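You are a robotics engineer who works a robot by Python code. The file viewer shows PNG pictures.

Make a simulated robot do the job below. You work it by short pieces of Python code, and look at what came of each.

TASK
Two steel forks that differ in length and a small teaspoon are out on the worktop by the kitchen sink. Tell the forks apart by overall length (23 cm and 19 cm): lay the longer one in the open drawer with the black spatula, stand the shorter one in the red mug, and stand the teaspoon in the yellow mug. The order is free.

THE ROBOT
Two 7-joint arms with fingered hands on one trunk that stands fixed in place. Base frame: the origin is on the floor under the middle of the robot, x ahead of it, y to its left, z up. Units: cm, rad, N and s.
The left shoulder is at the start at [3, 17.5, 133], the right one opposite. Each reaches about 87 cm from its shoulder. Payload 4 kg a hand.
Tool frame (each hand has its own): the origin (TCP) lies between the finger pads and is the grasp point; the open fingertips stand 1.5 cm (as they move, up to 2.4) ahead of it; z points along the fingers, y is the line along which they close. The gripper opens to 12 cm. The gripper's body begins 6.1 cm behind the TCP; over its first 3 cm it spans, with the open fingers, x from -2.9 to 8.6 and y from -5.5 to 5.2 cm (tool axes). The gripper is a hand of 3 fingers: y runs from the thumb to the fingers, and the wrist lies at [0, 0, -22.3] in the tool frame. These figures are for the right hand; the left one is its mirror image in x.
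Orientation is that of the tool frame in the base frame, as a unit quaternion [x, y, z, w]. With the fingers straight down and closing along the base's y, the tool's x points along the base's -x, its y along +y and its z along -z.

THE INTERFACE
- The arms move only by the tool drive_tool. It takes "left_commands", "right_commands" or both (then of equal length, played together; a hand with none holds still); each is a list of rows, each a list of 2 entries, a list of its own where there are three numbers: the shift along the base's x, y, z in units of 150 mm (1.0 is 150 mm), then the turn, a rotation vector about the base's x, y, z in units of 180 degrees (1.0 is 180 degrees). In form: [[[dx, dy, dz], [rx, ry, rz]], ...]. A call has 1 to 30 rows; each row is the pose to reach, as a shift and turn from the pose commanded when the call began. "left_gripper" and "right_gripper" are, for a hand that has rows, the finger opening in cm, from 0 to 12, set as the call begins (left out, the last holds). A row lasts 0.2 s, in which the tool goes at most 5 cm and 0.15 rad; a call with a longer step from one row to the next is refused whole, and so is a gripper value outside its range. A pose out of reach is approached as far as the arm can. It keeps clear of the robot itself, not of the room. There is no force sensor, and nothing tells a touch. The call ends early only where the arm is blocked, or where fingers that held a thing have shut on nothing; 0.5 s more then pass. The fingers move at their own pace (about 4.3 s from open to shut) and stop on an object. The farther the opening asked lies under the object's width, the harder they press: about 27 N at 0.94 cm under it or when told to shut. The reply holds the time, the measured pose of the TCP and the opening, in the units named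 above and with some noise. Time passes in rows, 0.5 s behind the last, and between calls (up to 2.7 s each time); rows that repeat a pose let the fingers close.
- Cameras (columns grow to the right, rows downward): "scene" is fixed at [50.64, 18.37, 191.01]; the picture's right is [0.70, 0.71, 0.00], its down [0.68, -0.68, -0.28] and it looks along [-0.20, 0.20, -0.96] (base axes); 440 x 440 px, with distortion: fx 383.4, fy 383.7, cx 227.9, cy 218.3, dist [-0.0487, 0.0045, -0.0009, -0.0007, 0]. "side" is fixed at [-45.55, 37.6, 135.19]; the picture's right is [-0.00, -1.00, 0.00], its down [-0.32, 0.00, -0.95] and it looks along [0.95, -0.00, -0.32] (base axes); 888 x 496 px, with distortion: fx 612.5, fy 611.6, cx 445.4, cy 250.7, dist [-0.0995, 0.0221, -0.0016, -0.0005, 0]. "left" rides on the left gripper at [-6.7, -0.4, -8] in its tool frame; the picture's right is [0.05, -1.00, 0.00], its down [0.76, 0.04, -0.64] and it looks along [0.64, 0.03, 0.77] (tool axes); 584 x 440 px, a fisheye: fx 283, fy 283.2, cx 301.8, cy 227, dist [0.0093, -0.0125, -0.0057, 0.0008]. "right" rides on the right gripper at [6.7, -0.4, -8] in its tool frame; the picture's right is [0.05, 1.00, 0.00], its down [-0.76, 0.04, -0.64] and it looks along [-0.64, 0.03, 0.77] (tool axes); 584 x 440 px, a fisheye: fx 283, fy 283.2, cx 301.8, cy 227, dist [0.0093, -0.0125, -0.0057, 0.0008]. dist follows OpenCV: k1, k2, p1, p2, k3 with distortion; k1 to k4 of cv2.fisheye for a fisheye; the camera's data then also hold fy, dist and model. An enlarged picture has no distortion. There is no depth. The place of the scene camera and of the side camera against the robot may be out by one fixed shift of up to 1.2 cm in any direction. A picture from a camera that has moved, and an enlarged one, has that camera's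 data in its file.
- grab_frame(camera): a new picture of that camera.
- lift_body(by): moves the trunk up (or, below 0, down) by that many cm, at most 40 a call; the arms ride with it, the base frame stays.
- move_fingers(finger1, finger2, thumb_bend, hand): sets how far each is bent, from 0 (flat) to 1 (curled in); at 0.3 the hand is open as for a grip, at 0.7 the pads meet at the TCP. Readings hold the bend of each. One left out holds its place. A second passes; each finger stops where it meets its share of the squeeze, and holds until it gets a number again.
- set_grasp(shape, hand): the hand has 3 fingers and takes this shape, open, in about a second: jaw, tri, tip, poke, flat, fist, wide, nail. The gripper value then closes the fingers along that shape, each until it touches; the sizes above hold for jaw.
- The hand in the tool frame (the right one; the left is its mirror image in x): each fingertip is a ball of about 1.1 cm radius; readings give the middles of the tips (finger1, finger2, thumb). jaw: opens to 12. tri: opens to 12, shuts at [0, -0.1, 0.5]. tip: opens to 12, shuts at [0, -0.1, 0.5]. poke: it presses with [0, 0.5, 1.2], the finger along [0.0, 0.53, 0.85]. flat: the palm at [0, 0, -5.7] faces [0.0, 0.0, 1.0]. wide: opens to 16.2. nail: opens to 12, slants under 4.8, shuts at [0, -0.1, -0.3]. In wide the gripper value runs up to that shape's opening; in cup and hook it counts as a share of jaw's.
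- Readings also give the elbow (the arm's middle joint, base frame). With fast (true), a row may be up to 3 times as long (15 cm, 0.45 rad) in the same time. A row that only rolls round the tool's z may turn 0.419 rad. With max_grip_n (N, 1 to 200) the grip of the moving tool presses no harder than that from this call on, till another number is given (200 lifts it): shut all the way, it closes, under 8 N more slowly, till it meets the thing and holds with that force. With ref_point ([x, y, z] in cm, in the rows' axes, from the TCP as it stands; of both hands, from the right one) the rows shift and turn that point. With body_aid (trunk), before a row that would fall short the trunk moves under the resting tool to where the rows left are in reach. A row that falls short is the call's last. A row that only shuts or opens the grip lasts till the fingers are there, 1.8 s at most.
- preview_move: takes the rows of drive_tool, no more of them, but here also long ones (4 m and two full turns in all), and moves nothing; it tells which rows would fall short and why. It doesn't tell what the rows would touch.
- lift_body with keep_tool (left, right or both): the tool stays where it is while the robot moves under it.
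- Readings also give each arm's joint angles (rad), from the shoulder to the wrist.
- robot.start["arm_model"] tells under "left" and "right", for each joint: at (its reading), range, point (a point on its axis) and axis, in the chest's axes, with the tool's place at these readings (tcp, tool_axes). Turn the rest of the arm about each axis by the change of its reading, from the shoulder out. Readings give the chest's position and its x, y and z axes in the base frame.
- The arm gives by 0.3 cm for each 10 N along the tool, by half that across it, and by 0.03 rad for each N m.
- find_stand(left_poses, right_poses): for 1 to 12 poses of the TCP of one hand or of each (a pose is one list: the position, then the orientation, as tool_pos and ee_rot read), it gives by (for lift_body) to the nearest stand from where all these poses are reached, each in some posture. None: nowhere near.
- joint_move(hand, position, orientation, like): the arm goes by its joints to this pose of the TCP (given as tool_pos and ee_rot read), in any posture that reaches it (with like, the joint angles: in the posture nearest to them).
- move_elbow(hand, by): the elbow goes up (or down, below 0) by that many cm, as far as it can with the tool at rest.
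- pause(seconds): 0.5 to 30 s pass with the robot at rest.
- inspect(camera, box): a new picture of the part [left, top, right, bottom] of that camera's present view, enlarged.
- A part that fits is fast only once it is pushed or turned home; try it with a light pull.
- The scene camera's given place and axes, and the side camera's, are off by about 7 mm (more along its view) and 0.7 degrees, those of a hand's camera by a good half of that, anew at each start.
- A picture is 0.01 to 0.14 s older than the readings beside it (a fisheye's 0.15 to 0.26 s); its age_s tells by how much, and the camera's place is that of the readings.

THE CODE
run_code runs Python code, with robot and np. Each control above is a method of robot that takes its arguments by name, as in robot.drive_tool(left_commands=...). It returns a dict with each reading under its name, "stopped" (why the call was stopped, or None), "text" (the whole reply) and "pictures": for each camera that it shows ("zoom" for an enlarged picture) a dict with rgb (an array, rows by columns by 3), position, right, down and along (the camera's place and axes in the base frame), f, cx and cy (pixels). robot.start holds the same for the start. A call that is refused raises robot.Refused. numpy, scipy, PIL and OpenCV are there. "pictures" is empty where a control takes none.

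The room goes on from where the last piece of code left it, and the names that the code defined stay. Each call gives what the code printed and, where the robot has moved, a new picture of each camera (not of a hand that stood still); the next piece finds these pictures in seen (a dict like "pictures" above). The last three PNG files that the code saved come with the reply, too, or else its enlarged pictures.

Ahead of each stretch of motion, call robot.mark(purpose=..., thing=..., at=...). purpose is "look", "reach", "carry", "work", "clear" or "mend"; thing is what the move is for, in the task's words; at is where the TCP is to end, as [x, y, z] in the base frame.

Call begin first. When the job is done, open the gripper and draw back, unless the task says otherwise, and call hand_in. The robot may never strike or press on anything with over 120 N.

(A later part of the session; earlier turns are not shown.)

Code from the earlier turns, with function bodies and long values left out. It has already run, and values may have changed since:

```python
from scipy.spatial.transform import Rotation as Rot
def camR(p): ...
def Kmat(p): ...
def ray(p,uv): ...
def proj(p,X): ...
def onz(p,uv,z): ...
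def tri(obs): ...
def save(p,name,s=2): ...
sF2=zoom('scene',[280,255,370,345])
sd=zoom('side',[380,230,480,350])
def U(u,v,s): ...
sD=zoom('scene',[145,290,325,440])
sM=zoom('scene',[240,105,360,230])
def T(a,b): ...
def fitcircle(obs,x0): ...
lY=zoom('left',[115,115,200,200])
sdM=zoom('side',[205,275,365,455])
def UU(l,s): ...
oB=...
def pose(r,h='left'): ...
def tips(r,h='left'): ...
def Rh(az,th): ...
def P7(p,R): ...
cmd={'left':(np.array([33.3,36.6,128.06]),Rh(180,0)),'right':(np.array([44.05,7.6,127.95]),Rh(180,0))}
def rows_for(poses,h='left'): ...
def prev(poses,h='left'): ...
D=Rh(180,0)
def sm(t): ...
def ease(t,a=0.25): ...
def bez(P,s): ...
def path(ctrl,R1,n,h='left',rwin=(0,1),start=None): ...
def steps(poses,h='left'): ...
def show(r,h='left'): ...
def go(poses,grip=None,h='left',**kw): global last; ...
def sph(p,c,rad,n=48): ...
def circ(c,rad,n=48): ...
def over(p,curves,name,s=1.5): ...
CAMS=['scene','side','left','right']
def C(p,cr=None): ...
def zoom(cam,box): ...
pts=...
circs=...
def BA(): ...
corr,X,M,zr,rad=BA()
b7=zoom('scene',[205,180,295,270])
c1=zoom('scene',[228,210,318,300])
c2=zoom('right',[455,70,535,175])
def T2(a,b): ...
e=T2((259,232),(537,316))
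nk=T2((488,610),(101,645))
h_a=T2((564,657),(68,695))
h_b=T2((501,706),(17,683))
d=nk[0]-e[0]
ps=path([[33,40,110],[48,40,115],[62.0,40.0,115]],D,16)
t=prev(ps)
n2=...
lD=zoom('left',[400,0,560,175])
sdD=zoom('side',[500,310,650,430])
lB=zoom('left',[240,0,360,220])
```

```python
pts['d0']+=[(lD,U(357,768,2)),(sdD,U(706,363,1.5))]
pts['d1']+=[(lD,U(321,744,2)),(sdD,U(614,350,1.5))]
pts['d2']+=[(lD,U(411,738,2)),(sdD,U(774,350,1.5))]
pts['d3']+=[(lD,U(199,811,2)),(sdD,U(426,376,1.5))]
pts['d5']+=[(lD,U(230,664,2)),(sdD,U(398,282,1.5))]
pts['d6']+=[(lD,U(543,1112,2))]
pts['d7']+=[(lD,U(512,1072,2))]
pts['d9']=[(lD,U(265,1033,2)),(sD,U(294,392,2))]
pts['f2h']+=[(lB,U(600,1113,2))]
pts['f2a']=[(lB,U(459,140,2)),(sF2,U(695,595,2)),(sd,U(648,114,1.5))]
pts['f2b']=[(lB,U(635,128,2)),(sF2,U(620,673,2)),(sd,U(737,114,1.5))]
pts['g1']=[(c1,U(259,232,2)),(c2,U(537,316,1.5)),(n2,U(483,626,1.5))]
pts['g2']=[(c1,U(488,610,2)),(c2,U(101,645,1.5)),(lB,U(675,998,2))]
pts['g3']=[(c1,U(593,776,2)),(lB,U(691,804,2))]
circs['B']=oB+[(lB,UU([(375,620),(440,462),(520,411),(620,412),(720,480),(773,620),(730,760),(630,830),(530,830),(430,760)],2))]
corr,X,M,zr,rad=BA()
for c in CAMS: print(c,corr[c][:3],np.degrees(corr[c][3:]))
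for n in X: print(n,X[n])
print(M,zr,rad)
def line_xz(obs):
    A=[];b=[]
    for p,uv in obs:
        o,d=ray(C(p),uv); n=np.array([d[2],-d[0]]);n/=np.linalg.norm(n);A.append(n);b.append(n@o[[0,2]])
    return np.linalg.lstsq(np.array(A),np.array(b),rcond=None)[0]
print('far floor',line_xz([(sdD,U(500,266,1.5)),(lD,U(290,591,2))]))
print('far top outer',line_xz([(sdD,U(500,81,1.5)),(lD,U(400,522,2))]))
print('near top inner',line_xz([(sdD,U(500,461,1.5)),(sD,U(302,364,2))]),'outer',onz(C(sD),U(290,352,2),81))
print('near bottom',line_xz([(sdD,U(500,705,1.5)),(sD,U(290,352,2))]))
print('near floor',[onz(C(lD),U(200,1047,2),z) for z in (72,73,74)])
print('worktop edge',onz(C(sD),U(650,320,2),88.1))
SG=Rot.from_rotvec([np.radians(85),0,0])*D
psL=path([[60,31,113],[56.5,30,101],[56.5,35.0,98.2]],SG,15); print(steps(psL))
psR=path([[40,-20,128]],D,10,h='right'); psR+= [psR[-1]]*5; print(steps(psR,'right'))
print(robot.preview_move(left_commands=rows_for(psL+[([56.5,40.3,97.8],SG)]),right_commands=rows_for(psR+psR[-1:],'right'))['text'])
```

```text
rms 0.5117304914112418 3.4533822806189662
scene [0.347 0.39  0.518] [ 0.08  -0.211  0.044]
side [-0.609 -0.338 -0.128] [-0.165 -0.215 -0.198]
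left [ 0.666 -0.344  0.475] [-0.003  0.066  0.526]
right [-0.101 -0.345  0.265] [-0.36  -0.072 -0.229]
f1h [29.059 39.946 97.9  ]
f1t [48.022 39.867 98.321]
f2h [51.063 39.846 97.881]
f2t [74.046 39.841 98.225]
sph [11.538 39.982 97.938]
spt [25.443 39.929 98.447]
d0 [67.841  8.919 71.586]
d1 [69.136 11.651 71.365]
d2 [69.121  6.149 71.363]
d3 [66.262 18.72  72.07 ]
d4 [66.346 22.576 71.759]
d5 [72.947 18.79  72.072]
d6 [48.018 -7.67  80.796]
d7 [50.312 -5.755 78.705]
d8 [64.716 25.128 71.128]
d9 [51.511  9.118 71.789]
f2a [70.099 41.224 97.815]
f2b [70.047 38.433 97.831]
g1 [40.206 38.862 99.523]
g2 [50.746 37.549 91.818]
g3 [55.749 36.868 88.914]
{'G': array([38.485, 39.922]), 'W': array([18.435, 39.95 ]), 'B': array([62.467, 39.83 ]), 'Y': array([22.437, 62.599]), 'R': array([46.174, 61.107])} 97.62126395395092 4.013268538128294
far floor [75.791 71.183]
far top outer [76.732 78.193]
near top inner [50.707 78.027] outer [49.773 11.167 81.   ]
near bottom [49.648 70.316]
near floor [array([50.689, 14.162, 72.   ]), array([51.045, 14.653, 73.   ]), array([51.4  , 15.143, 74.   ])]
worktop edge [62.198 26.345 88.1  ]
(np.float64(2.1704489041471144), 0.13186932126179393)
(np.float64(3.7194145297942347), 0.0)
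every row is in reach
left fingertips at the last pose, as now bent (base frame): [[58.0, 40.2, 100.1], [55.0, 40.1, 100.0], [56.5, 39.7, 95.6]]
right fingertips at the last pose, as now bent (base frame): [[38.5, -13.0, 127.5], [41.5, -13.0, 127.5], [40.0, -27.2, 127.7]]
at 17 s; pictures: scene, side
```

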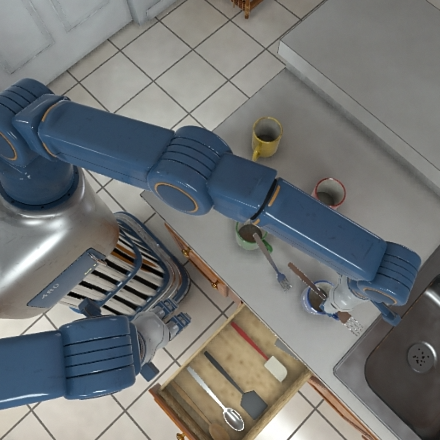

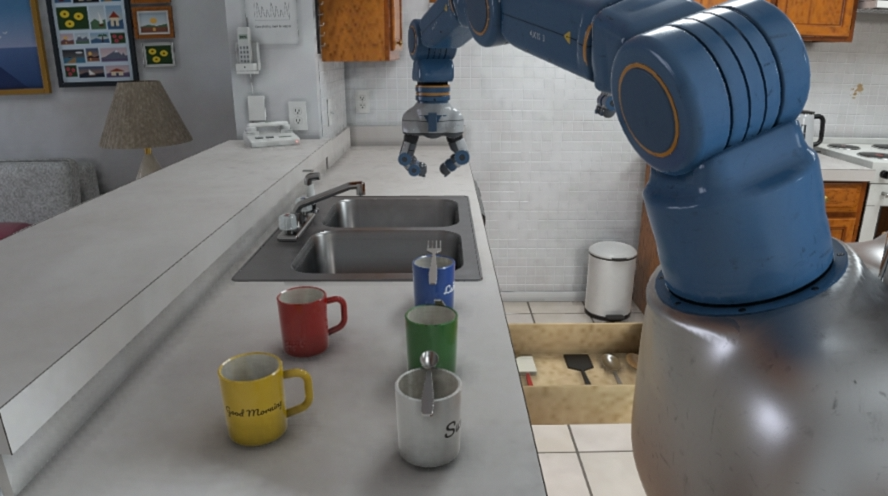

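```python
def handmodel(op=2.2):
    S_=[];k=(op-2.2)/2
    for x in (-1.5,1.5):
        S_+=[(x,2.17+k,-0.33,1.15,'ftip'),(x,1.5+k,0.55,0.3,'fnail'),(x-.6,1.5+k,0.55,0.2,'fnail'),(x+.6,1.5+k,0.55,0.2,'fnail'),(x*1.2,3.4+k,-0.55,1.25,'fdip'),(x*1.2,4.9+k*.6,-2.5,1.4,'fpip'),(x,4.3,-4.6,1.3,'fprox')]
    S_+=[(0,-2.35-k,-0.43,1.15,'ttip'),(-.6,-2.05-k,0.75,0.2,'tnail'),(.6,-2.05-k,0.75,0.2,'tnail'),(0,-3.15-k,-1.05,1.25,'tring'),(-.3,-5.15-k*.6,-2.5,1.5,'tpip'),(.3,-5.15-k*.6,-2.5,1.5,'tpip'),(0,-4.3,-4.6,1.4,'tprox')]
    for y in (-3.8,-1.3,1.3,3.8):
        for x in (-1.5,1.5):
            for z in (-7.5,-10): S_.append((x,y,z,1.9,'palm'))
    for z in (-13,-16,-19): S_.append((0,0,z,3.3,'neck'))
    S_+=[(0,0,-22.3,5.0,'wrist'),(-7.3,-.4,-8.6,2.0,'cam'),(-7.3,-.4,-7.2,1.3,'cam'),(-5,-.4,-10,1.3,'cam'),(5.5,0,-9.5,2.0,'stub')]
    return np.array([s[:3] for s in S_]),np.array([s[3] for s in S_]),[s[4] for s in S_]
ZT=88.1
def segd(P,a,b):
    a=np.array(a,float);b=np.array(b,float);t=np.clip((P-a)@(b-a)/((b-a)@(b-a)),0,1);return np.linalg.norm(P-a-t[:,None]*(b-a),axis=1)
haz={'G':0,'W':0,'B':0,'Y':-63,'R':-55}
ut={'f2':(X['f2h']-[0,0,.15],X['f2t'],0.2),'f1':(X['g1'],X['g3'],0.2),'sp':(X['sph']-[0,0,.15],X['spt'],0.2)}
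def dists(P):
    o={}
    for n,c in M.items():
        rr=np.hypot(P[:,0]-c[0],P[:,1]-c[1]); o['mug'+n]=np.hypot(np.maximum(np.abs(rr-3.82)-0.22,0),np.maximum(P[:,2]-zr,0))
        u=np.array([np.cos(np.radians(haz[n])),np.sin(np.radians(haz[n]))]); q=[[*(c+u*a),z] for a,z in ((4,96),(6.3,95.9),(7.3,94.8),(7.2,91.5),(4,89.8))]
        o['hdl'+n]=np.min([segd(P,a,b) for a,b in zip(q[:-1],q[1:])],0)-0.6
    for n,(a,b,r_) in ut.items(): o[n]=segd(P,a,b)-r_
    def box(lo,hi): return np.linalg.norm(np.maximum(np.maximum(np.array(lo)-P,P-np.array(hi)),0),axis=1)
    o['top']=box([5,26.2,0],[200,90,ZT]); o['ledge']=box([3,82,0],[200,130,103])
    o['dfloor']=box([49.6,-6,60],[76.8,30,71.1]);o['dnear']=box([49.6,-6,60],[50.7,30,78.3]);o['dfar']=box([75.7,-6,60],[76.8,30,78.3]);o['dfront']=box([48,-8,60],[78.5,-5.7,81.2])
    o['spat']=np.minimum(segd(P,[51.5,9.1,71.3],[68,8.9,71.2])-0.6,box([68,6.1,71],[75.3,11.7,71.5])); o['scr']=np.minimum(segd(P,[51,20.6,71.3],[66,20.6,71.3])-0.6,box([66.2,18.7,71],[73,22.6,72.1]))
    return o
def clear(poses,op=2.2,skip=(),thr=2.0,held=None):
    c,rr,nm=handmodel(op); best={}
    if held is not None:
        hh=np.linspace(held[0],held[1],16); c=np.vstack([c,hh]); rr=np.concatenate([rr,np.full(16,0.3)]); nm=nm+['held']*16
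    for i,(p,R) in enumerate(poses):
        for n,d_ in dists(np.array(p)+R.apply(c)).items():
            if n in skip: continue
            j=np.argmin(d_-rr); v=(d_-rr)[j]
            if v<thr and (n not in best or v<best[n][0]): best[n]=(round(float(v),2),i,nm[j])
    return best
psL=path([[61,33,113],[56.5,28,99],[56.5,33,98.3],[56.5,40.3,97.8]],SG,20,rwin=(0,0.72)); print(steps(psL)); print(clear(psL))
print(np.array([p for p,R in psL]))
print('handles',onz(C(sM),U(570,835,2),94.8)[:2]-M['R'],onz(C(lY),U(770,345,1.5),93)[:2]-M['Y'])
```

```text
(np.float64(2.250408719913166), 0.1373638763143686)
{'mugB': (0.64, 19, 'tpip'), 'f2': (0.78, 18, 'ftip'), 'f1': (1.85, 19, 'tpip')}
[[ 61.972  39.814 114.943]
 [ 61.879  39.262 114.737]
 [ 61.691  38.37  114.282]
 [ 61.372  37.187 113.445]
 [ 60.889  35.803 112.106]
 [ 60.293  34.48  110.385]
 [ 59.673  33.417 108.541]
 [ 59.062  32.64  106.681]
 [ 58.486  32.17  104.894]
 [ 57.969  32.019 103.25 ]
 [ 57.524  32.191 101.802]
 [ 57.161  32.683 100.584]
 [ 56.885  33.486  99.612]
 [ 56.692  34.583  98.884]
 [ 56.574  35.947  98.38 ]
 [ 56.52   37.378  98.086]
 [ 56.504  38.604  97.935]
 [ 56.5    39.532  97.855]
 [ 56.5    40.106  97.813]
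 [ 56.5    40.3    97.8  ]]
handles [ 3.378 -7.336] [ 2.294 -7.344]
at 17 s; pictures: none, as the robot has not moved
```

```python
haz['R']=-65;haz['Y']=-72
psL=path([[61,33,113],[56.2,28,99],[56.2,33,98.3],[56.2,40.3,97.8]],SG,20,rwin=(0,0.72))
psR=path([[40,-20,128]],D,10,h='right'); psR+= [psR[-1]]*10
t=robot.preview_move(left_commands=rows_for(psL),right_commands=rows_for(psR,'right'))['text']; print(t)
def zat(cam,P,half):
    p=robot.grab_frame(camera=cam)['pictures'][cam]; p['cam']=cam; u,v=proj(C(p),P)[0]; H,W=p['rgb'].shape[:2]
    return zoom(cam,[max(0,u-half),max(0,v-half),min(W,u+half),min(H,v+half)])
def ov(p,r,name,extra=(),s=1.5):
    q=C(p); t_=tips(r); over(q,[sph(q,c,1.1) for c in t_]+[c for c in t_]+list(extra),name,s)
if t.startswith('every row'):
    robot.mark(purpose='reach',thing='longer fork',at=[56.2,40.3,97.8])
    r=go(psL,right_commands=rows_for(psR,'right')); cmd['right']=psR[-1]; print(r['right_tool_pos'])
    e1=zat('side',[56,38,97.8],42); e2=zat('left',[56,40,97.8],120)
    ov(e1,r,'a.png',[X['f2h']]); ov(e2,r,'b.png',[X['f2h']])
```

```text
every row is in reach
left fingertips at the last pose, as now bent (base frame): [[57.7, 40.2, 100.1], [54.7, 40.1, 100.0], [56.2, 39.7, 95.6]]
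right fingertips at the last pose, as now bent (base frame): [[38.5, -13.0, 127.5], [41.5, -13.0, 127.5], [40.0, -27.2, 127.7]]
stopped: None t 20.9
  left_tool_pos [56.35, 40.29, 97.86]
  left_ee_rot [0.003, 0.738, 0.675, 0.0]
  left_gripper_width 2.19
  left_bend [0.73, 0.74, 0.57]
  left_fingertips [[-1.44, 2.29, -0.33], [1.5, 2.05, -0.32], [0.04, -2.35, -0.43]]
  left_joint angles [-0.098, 1.925, -0.998, 0.689, -0.82, 1.258, 2.382]
  left_elbow [33.6, 13.08, 120.51]
  chest [0.0, 0.01, 132.95]
  tips [[57.8, 40.16, 100.16], [54.86, 40.16, 99.94], [56.3, 39.65, 95.56]]
[40.0, -20.11, 127.87]
at 21 s; pictures: scene, right, left, side, a.png, b.png
```

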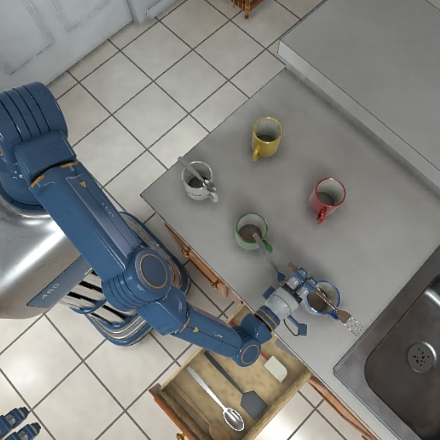

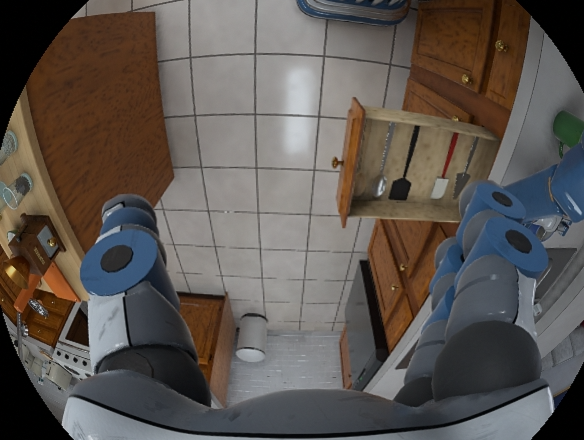

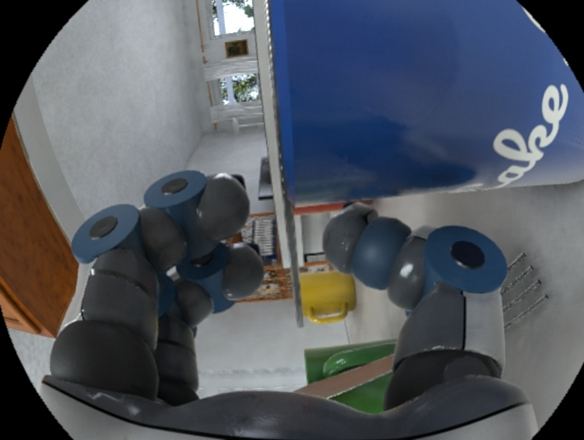

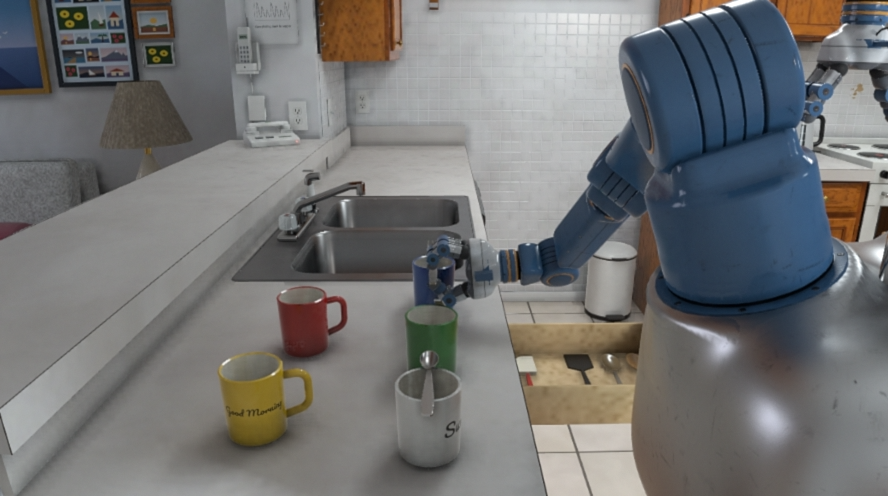

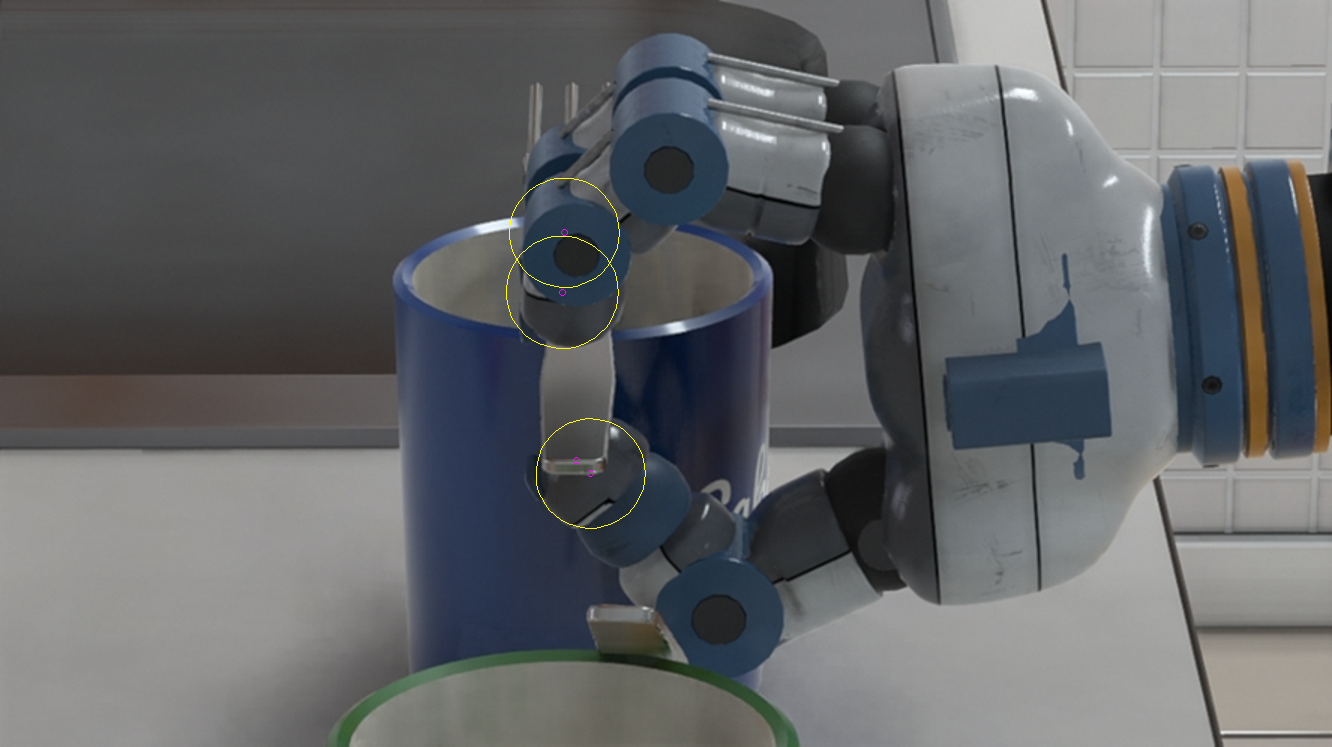

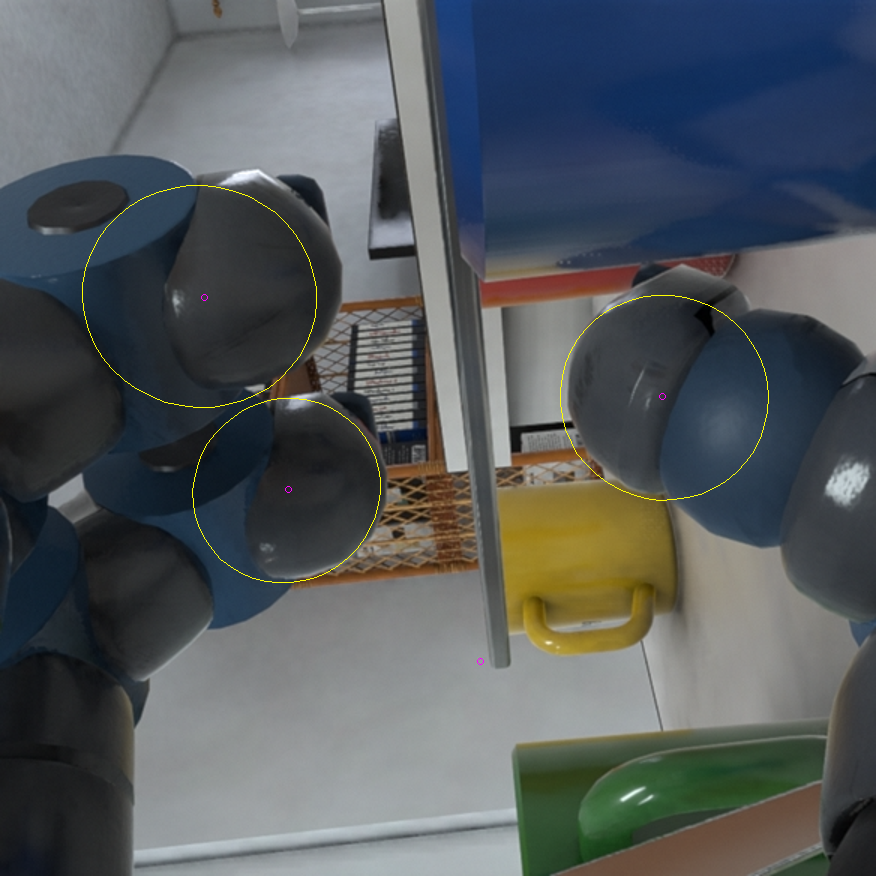

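```python
p=np.array([56.2,40.3,97.63])
r=go([(p,SG)]*7,0,max_grip_n=12); rg2=r
e3=zat('side',[56,38,97.8],42); e4=zat('left',[56,40,97.8],120); e5=zat('scene',[62,39,97.8],48)
ov(e3,r,'a.png',[X['f2h']]); ov(e4,r,'b.png',[X['f2h']]); ov(e5,r,'c.png',[X['f2h'],X['f2t']],2)
```

```text
stopped: None t 22.5
  left_tool_pos [56.31, 40.44, 97.78]
  left_ee_rot [0.003, 0.738, 0.675, 0.0]
  left_gripper_width 0.08
  left_bend [0.78, 0.79, 0.66]
  left_fingertips [[-1.47, 1.09, -0.08], [1.42, 1.07, -0.21], [-0.04, -0.94, -0.51]]
  left_joint angles [-0.093, 1.929, -1.0, 0.682, -0.822, 1.26, 2.382]
  left_elbow [33.52, 13.14, 120.07]
  chest [-0.02, -0.01, 132.95]
  tips [[57.78, 40.45, 98.87], [54.89, 40.33, 98.87], [56.34, 39.85, 96.89]]
at 23 s; pictures: scene, left, side, a.png, b.png, c.png
```

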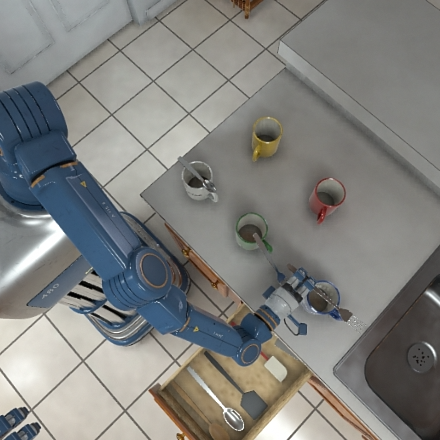

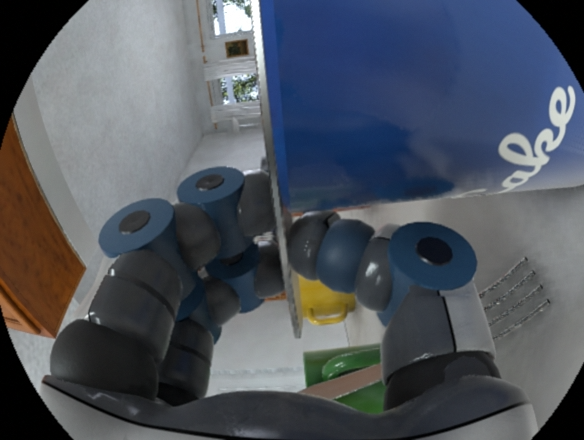

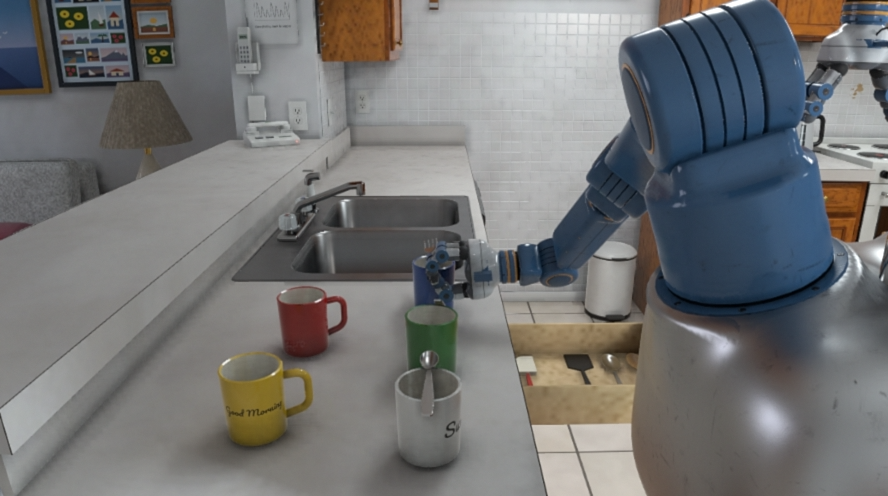

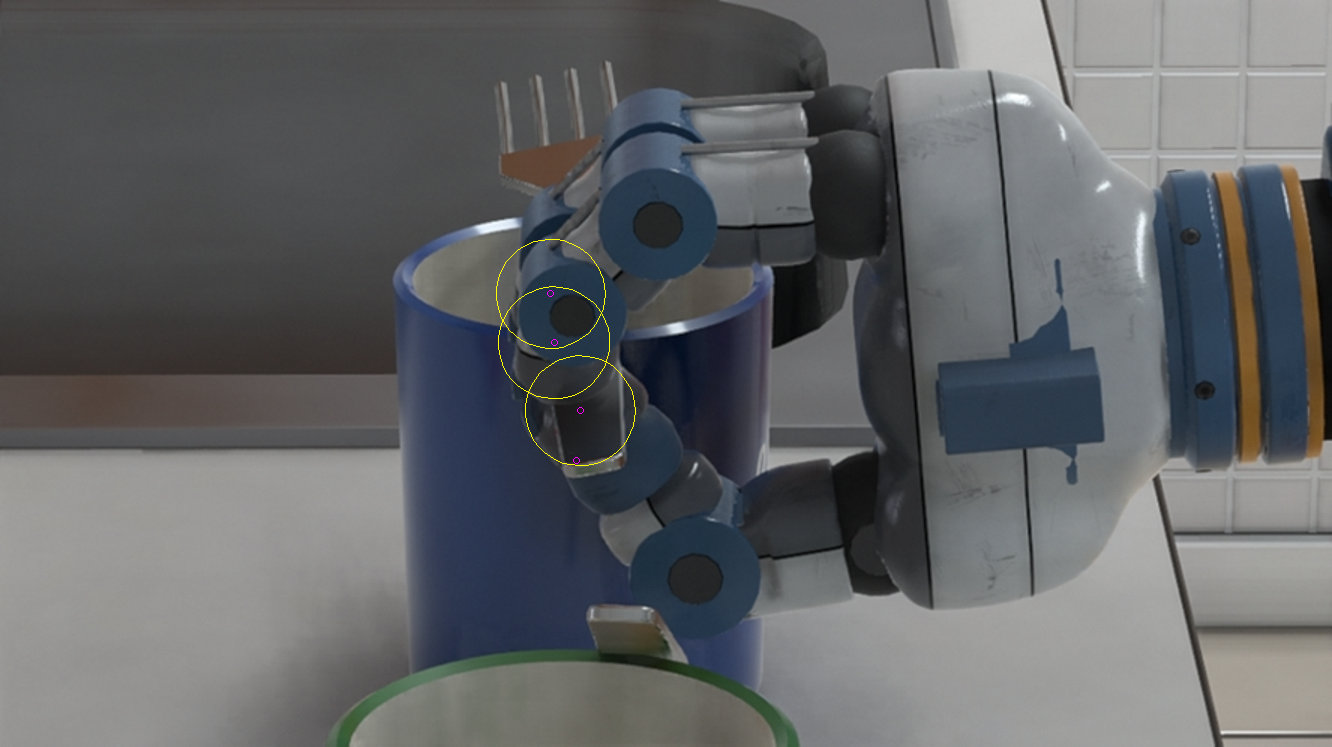

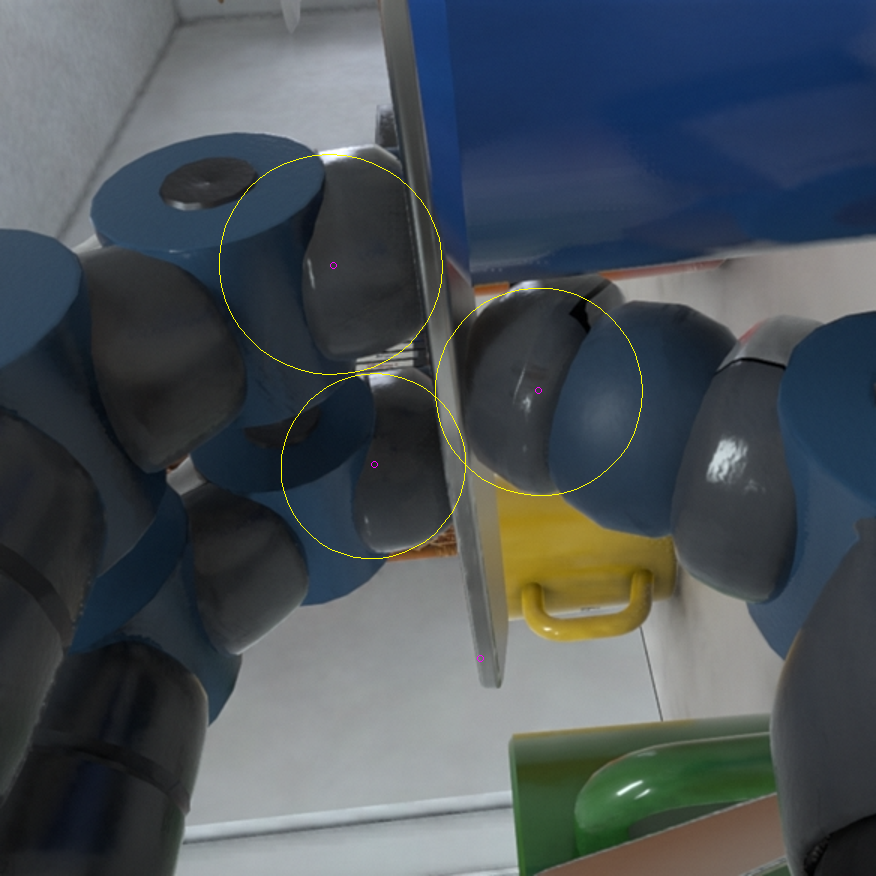

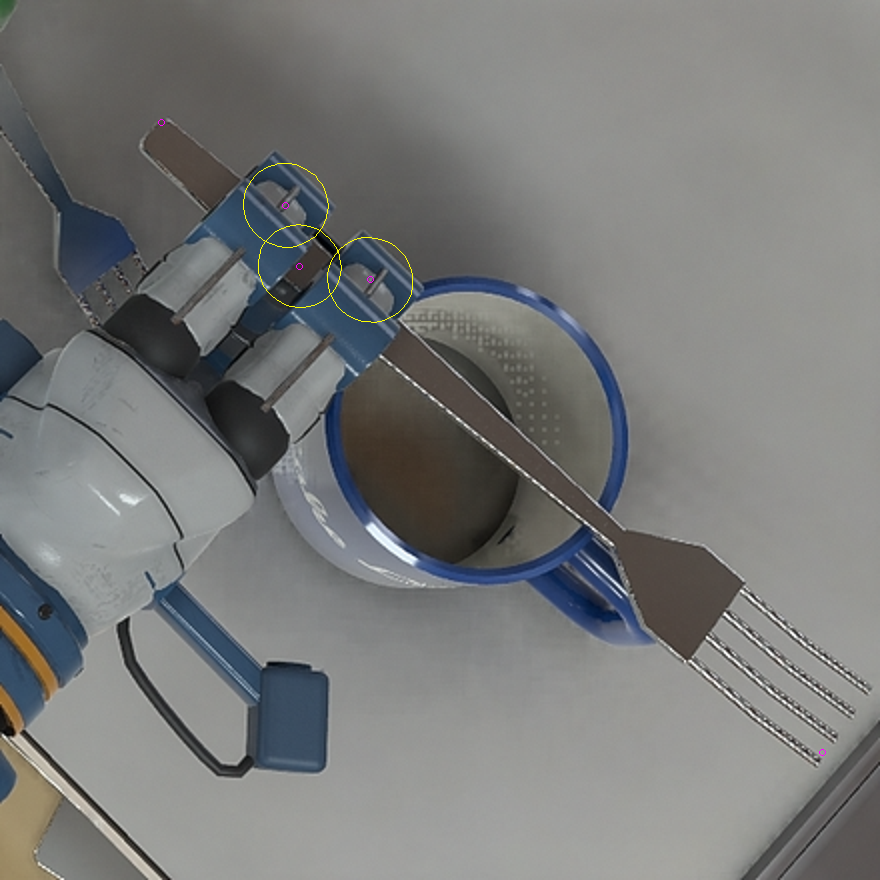

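```python
robot.mark(purpose='carry',thing='longer fork',at=[56.8,15,74.5])
r=go(path([[56.2,40.3,99.4]],SG,4)); rg3=r
e6=zat('side',[56,38,99.5],42); e7=zat('left',[56,40,99.5],120); e8=zat('scene',[62,39,99.5],48)
ov(e6,r,'a.png'); ov(e7,r,'b.png'); ov(e8,r,'c.png',[],2)
```

```text
stopped: None t 23.6
  left_tool_pos [56.3, 40.21, 99.51]
  left_ee_rot [0.003, 0.738, 0.674, 0.0]
  left_gripper_width 0.09
  left_bend [0.79, 0.78, 0.65]
  left_fingertips [[-1.58, 0.93, -0.21], [1.39, 1.11, -0.15], [-0.01, -1.14, -0.57]]
  left_joint angles [-0.15, 1.883, -0.997, 0.787, -0.822, 1.222, 2.395]
  left_elbow [34.39, 11.81, 122.14]
  chest [0.0, 0.0, 132.95]
  tips [[57.88, 40.08, 100.45], [54.91, 40.17, 100.63], [56.3, 39.54, 98.43]]
at 24 s; pictures: scene, left, side, a.png, b.png, c.png
```

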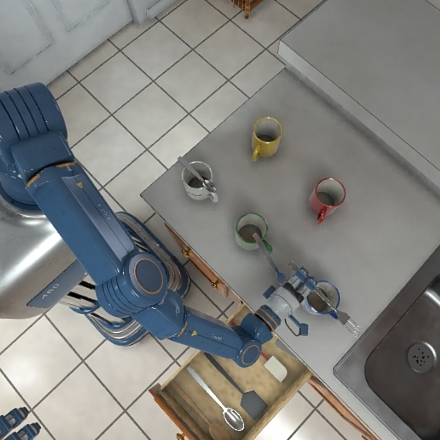

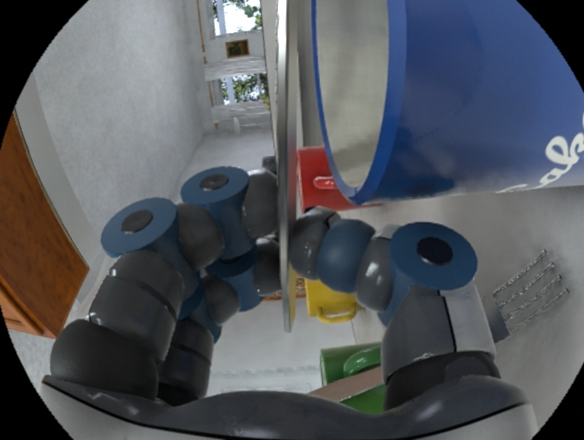

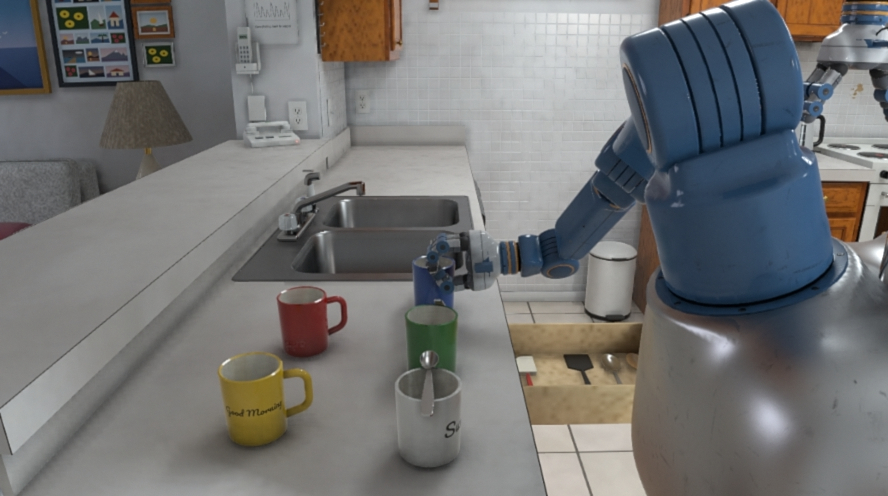

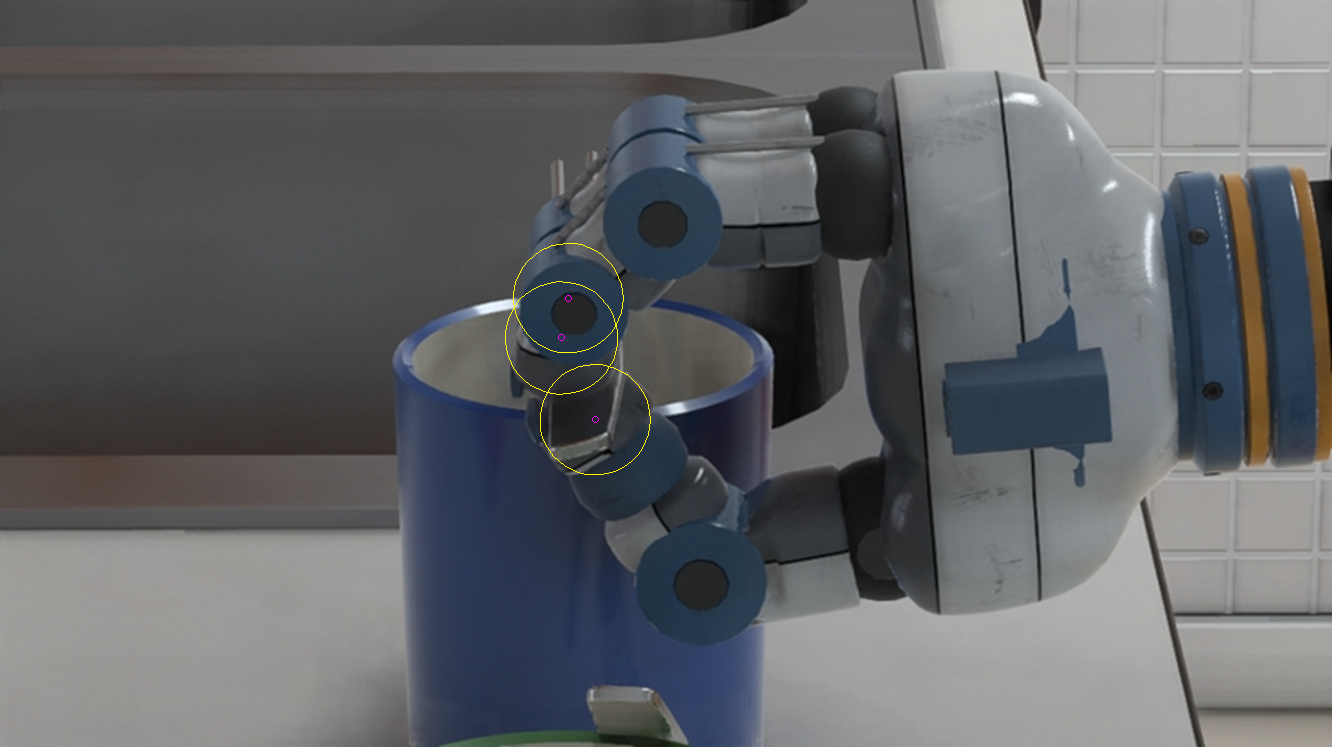

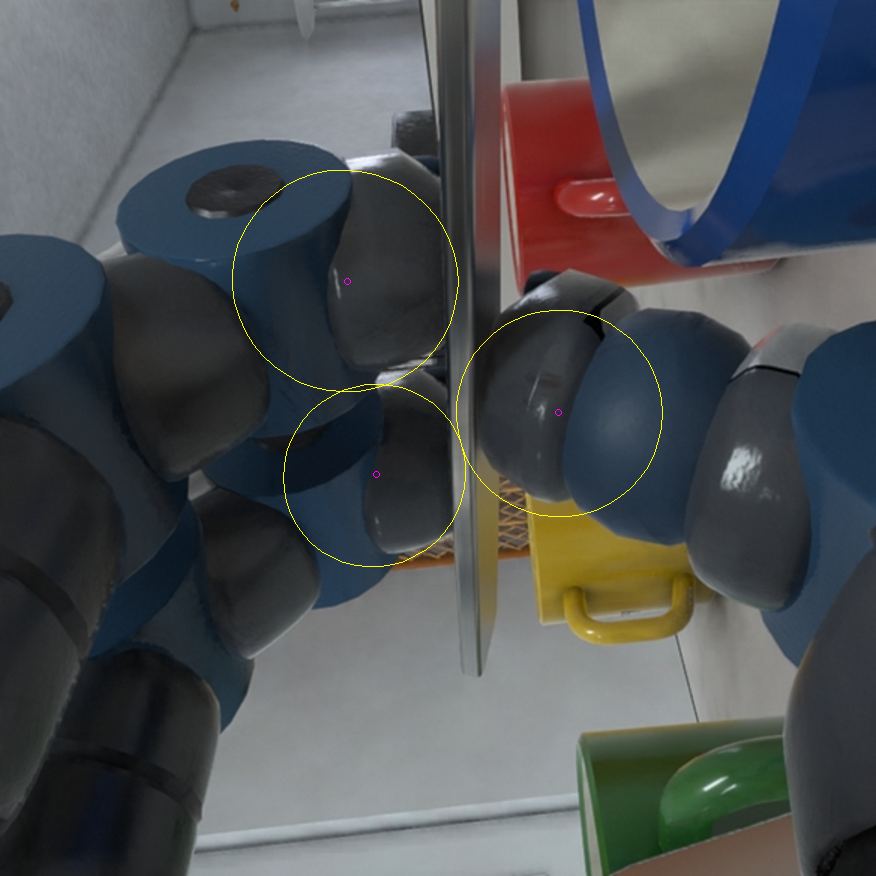

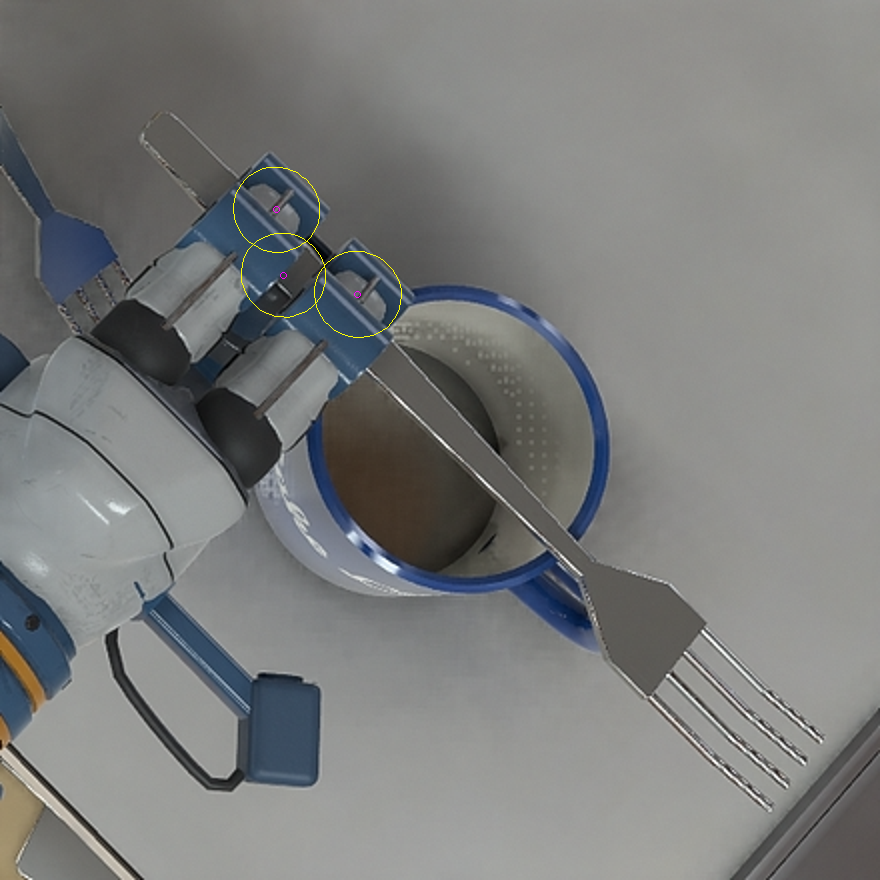

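```python
print(tri([(C(e6),U(557,160,1.5)),(C(e8),U(822,740,2))]),tri([(C(e6),U(581,443,1.5)),(C(e8),U(153,122,2))]))
e9=zat('side',[56,38,99.5],42); e10=zat('left',[56,40,99.5],120); e11=zat('scene',[62,39,99.5],48)
save(e9,'a.png',1.5); save(e10,'b.png',1.5); save(e11,'c.png',2)
```

```text
(array([74.007, 40.58 , 98.331]), array([0.028, 0.028])) (array([51.089, 39.758, 99.86 ]), array([0.012, 0.012]))
at 24 s; pictures: a.png, b.png, c.png
```

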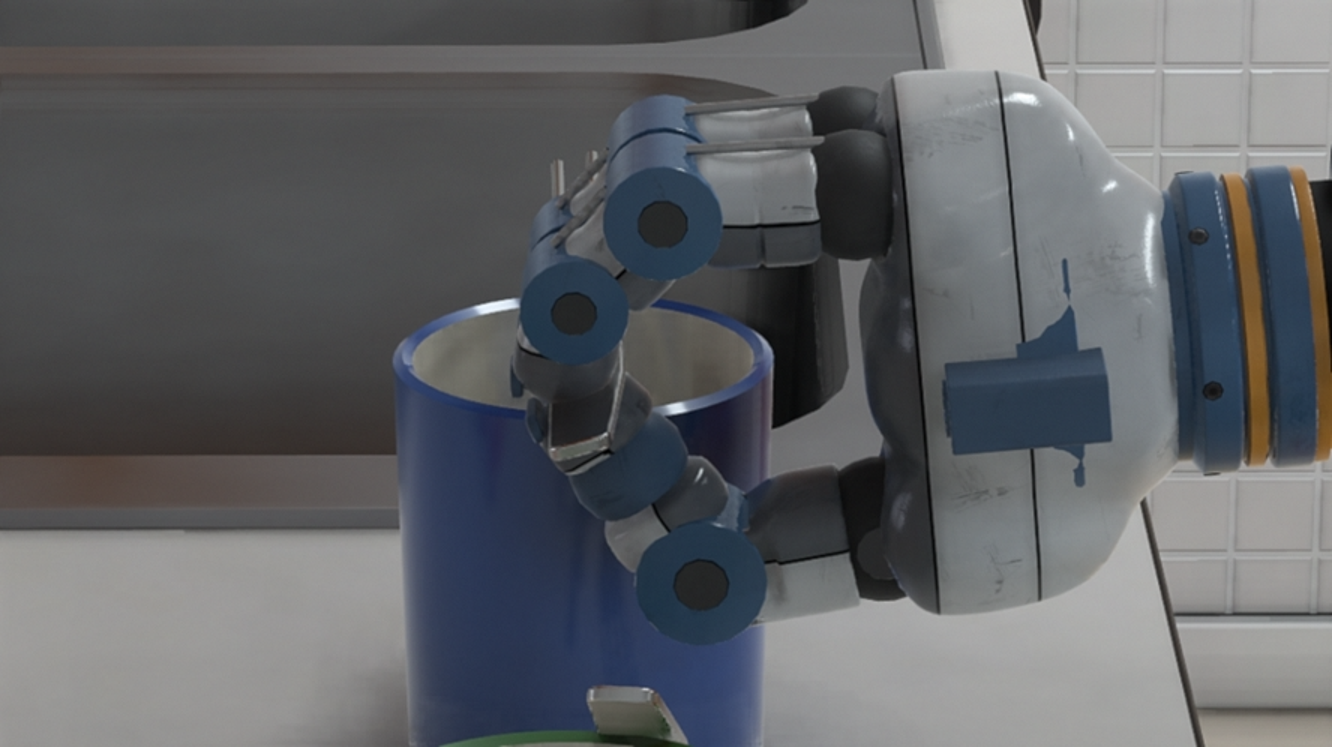

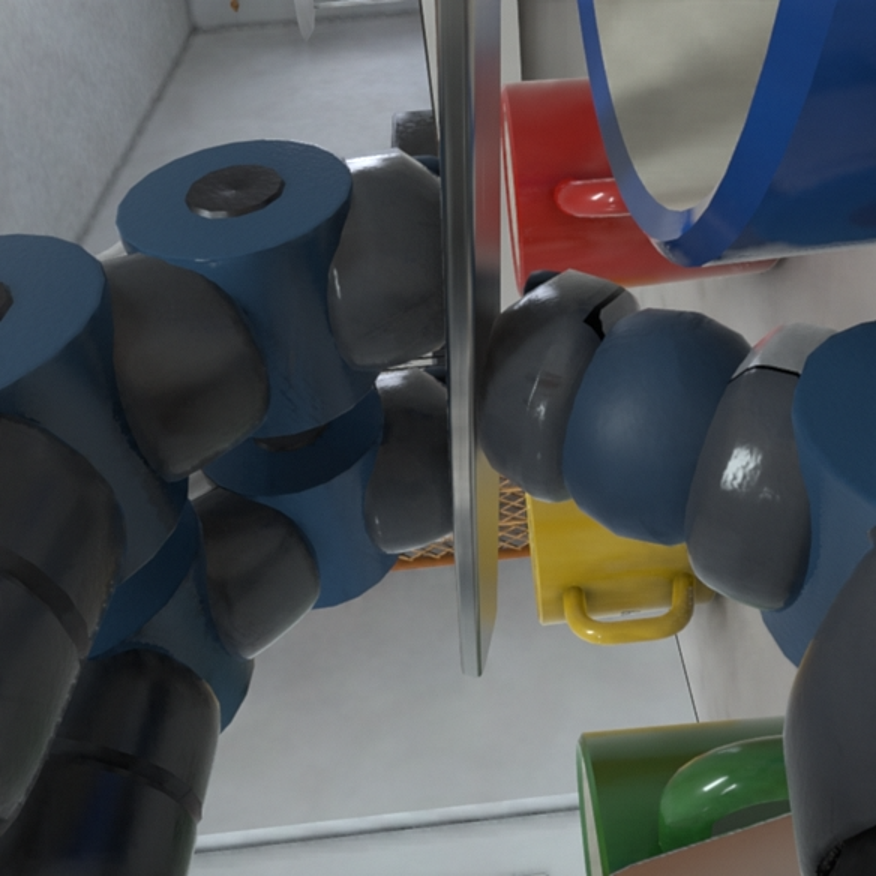

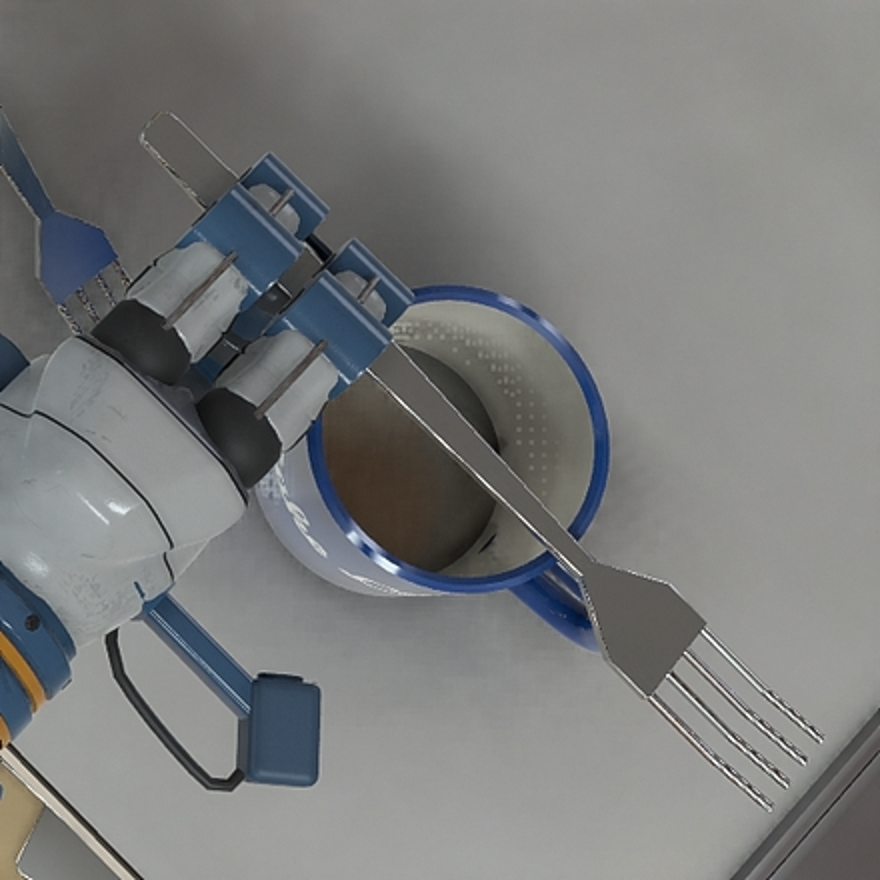

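```python
def RX(a): return Rot.from_rotvec([np.radians(a),0,0])*D
p_,R_=pose(rg3); H2=[R_.inv().apply(np.array(q)-p_) for q in ([51.09,39.76,99.75],[74.0,39.45,98.7])]; print(H2)
ps=path([[56.2,38,102.5],[56.6,25,102.5],[56.8,16.2,100]],RX(62),14,rwin=(0.25,1)); print(steps(ps),clear(ps,0,skip=('f2',),held=H2)); t=prev(ps); print(t)
if t.startswith('every row'):
    r=go(ps)
    if r['stopped'] is None:
        ch0=r['chest position'][2]
        r=robot.lift_body(by=-18); show(r); cmd['left']=(cmd['left'][0]+[0,0,r['chest position'][2]-ch0],cmd['left'][1])
    rg4=r; print(cmd['left'][0])
    g1=zat('side',[58,15,80],55); g2=zat('scene',[63,15,78],48); g3=zat('left',pose(r)[0],120)
    ov(g1,r,'a.png'); ov(g2,r,'b.png',[],2); ov(g3,r,'c.png')
```

```text
[array([ 5.209,  0.175, -0.491]), array([-17.706,  -0.797,  -0.612])]
(np.float64(2.8674665434288147), 0.05097469561380274) {'mugB': (0.93, 0, 'tpip')}
every row is in reach
left fingertips at the last pose, as now bent (base frame): [[58.3, 16.4, 101.0], [55.3, 16.5, 101.2], [56.8, 15.2, 99.4]]
stopped: None t 26.8
  left_tool_pos [56.78, 16.22, 100.0]
  left_ee_rot [0.001, 0.858, 0.514, 0.001]
  left_gripper_width 0.0
  left_bend [0.79, 0.78, 0.65]
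  left_fingertips [[-1.58, 0.93, -0.21], [1.51, 1.01, -0.25], [-0.04, -1.07, -0.45]]
  left_joint angles [-0.485, 1.765, -0.693, 0.785, -0.572, 1.349, 2.293]
  left_elbow [32.47, 2.35, 128.75]
  chest [0.0, 0.0, 132.95]
  tips [[58.36, 16.47, 100.92], [55.27, 16.48, 101.01], [56.82, 15.32, 99.27]]
stopped: None t 29.5
  left_tool_pos [56.79, 16.18, 82.07]
  left_ee_rot [0.001, 0.858, 0.514, 0.001]
  left_gripper_width 0.0
  left_bend [0.78, 0.78, 0.65]
  left_fingertips [[-1.58, 0.93, -0.21], [1.51, 1.01, -0.25], [-0.04, -1.07, -0.45]]
  left_joint angles [-0.475, 1.754, -0.658, 0.785, -0.613, 1.36, 2.307]
  left_elbow [32.5, 2.45, 111.0]
  chest [0.03, -0.08, 115.06]
  tips [[58.37, 16.43, 82.99], [55.28, 16.44, 83.08], [56.83, 15.28, 81.34]]
[56.8  16.2  82.11]
at 30 s; pictures: scene, right, left, side, a.png, b.png, c.png
```

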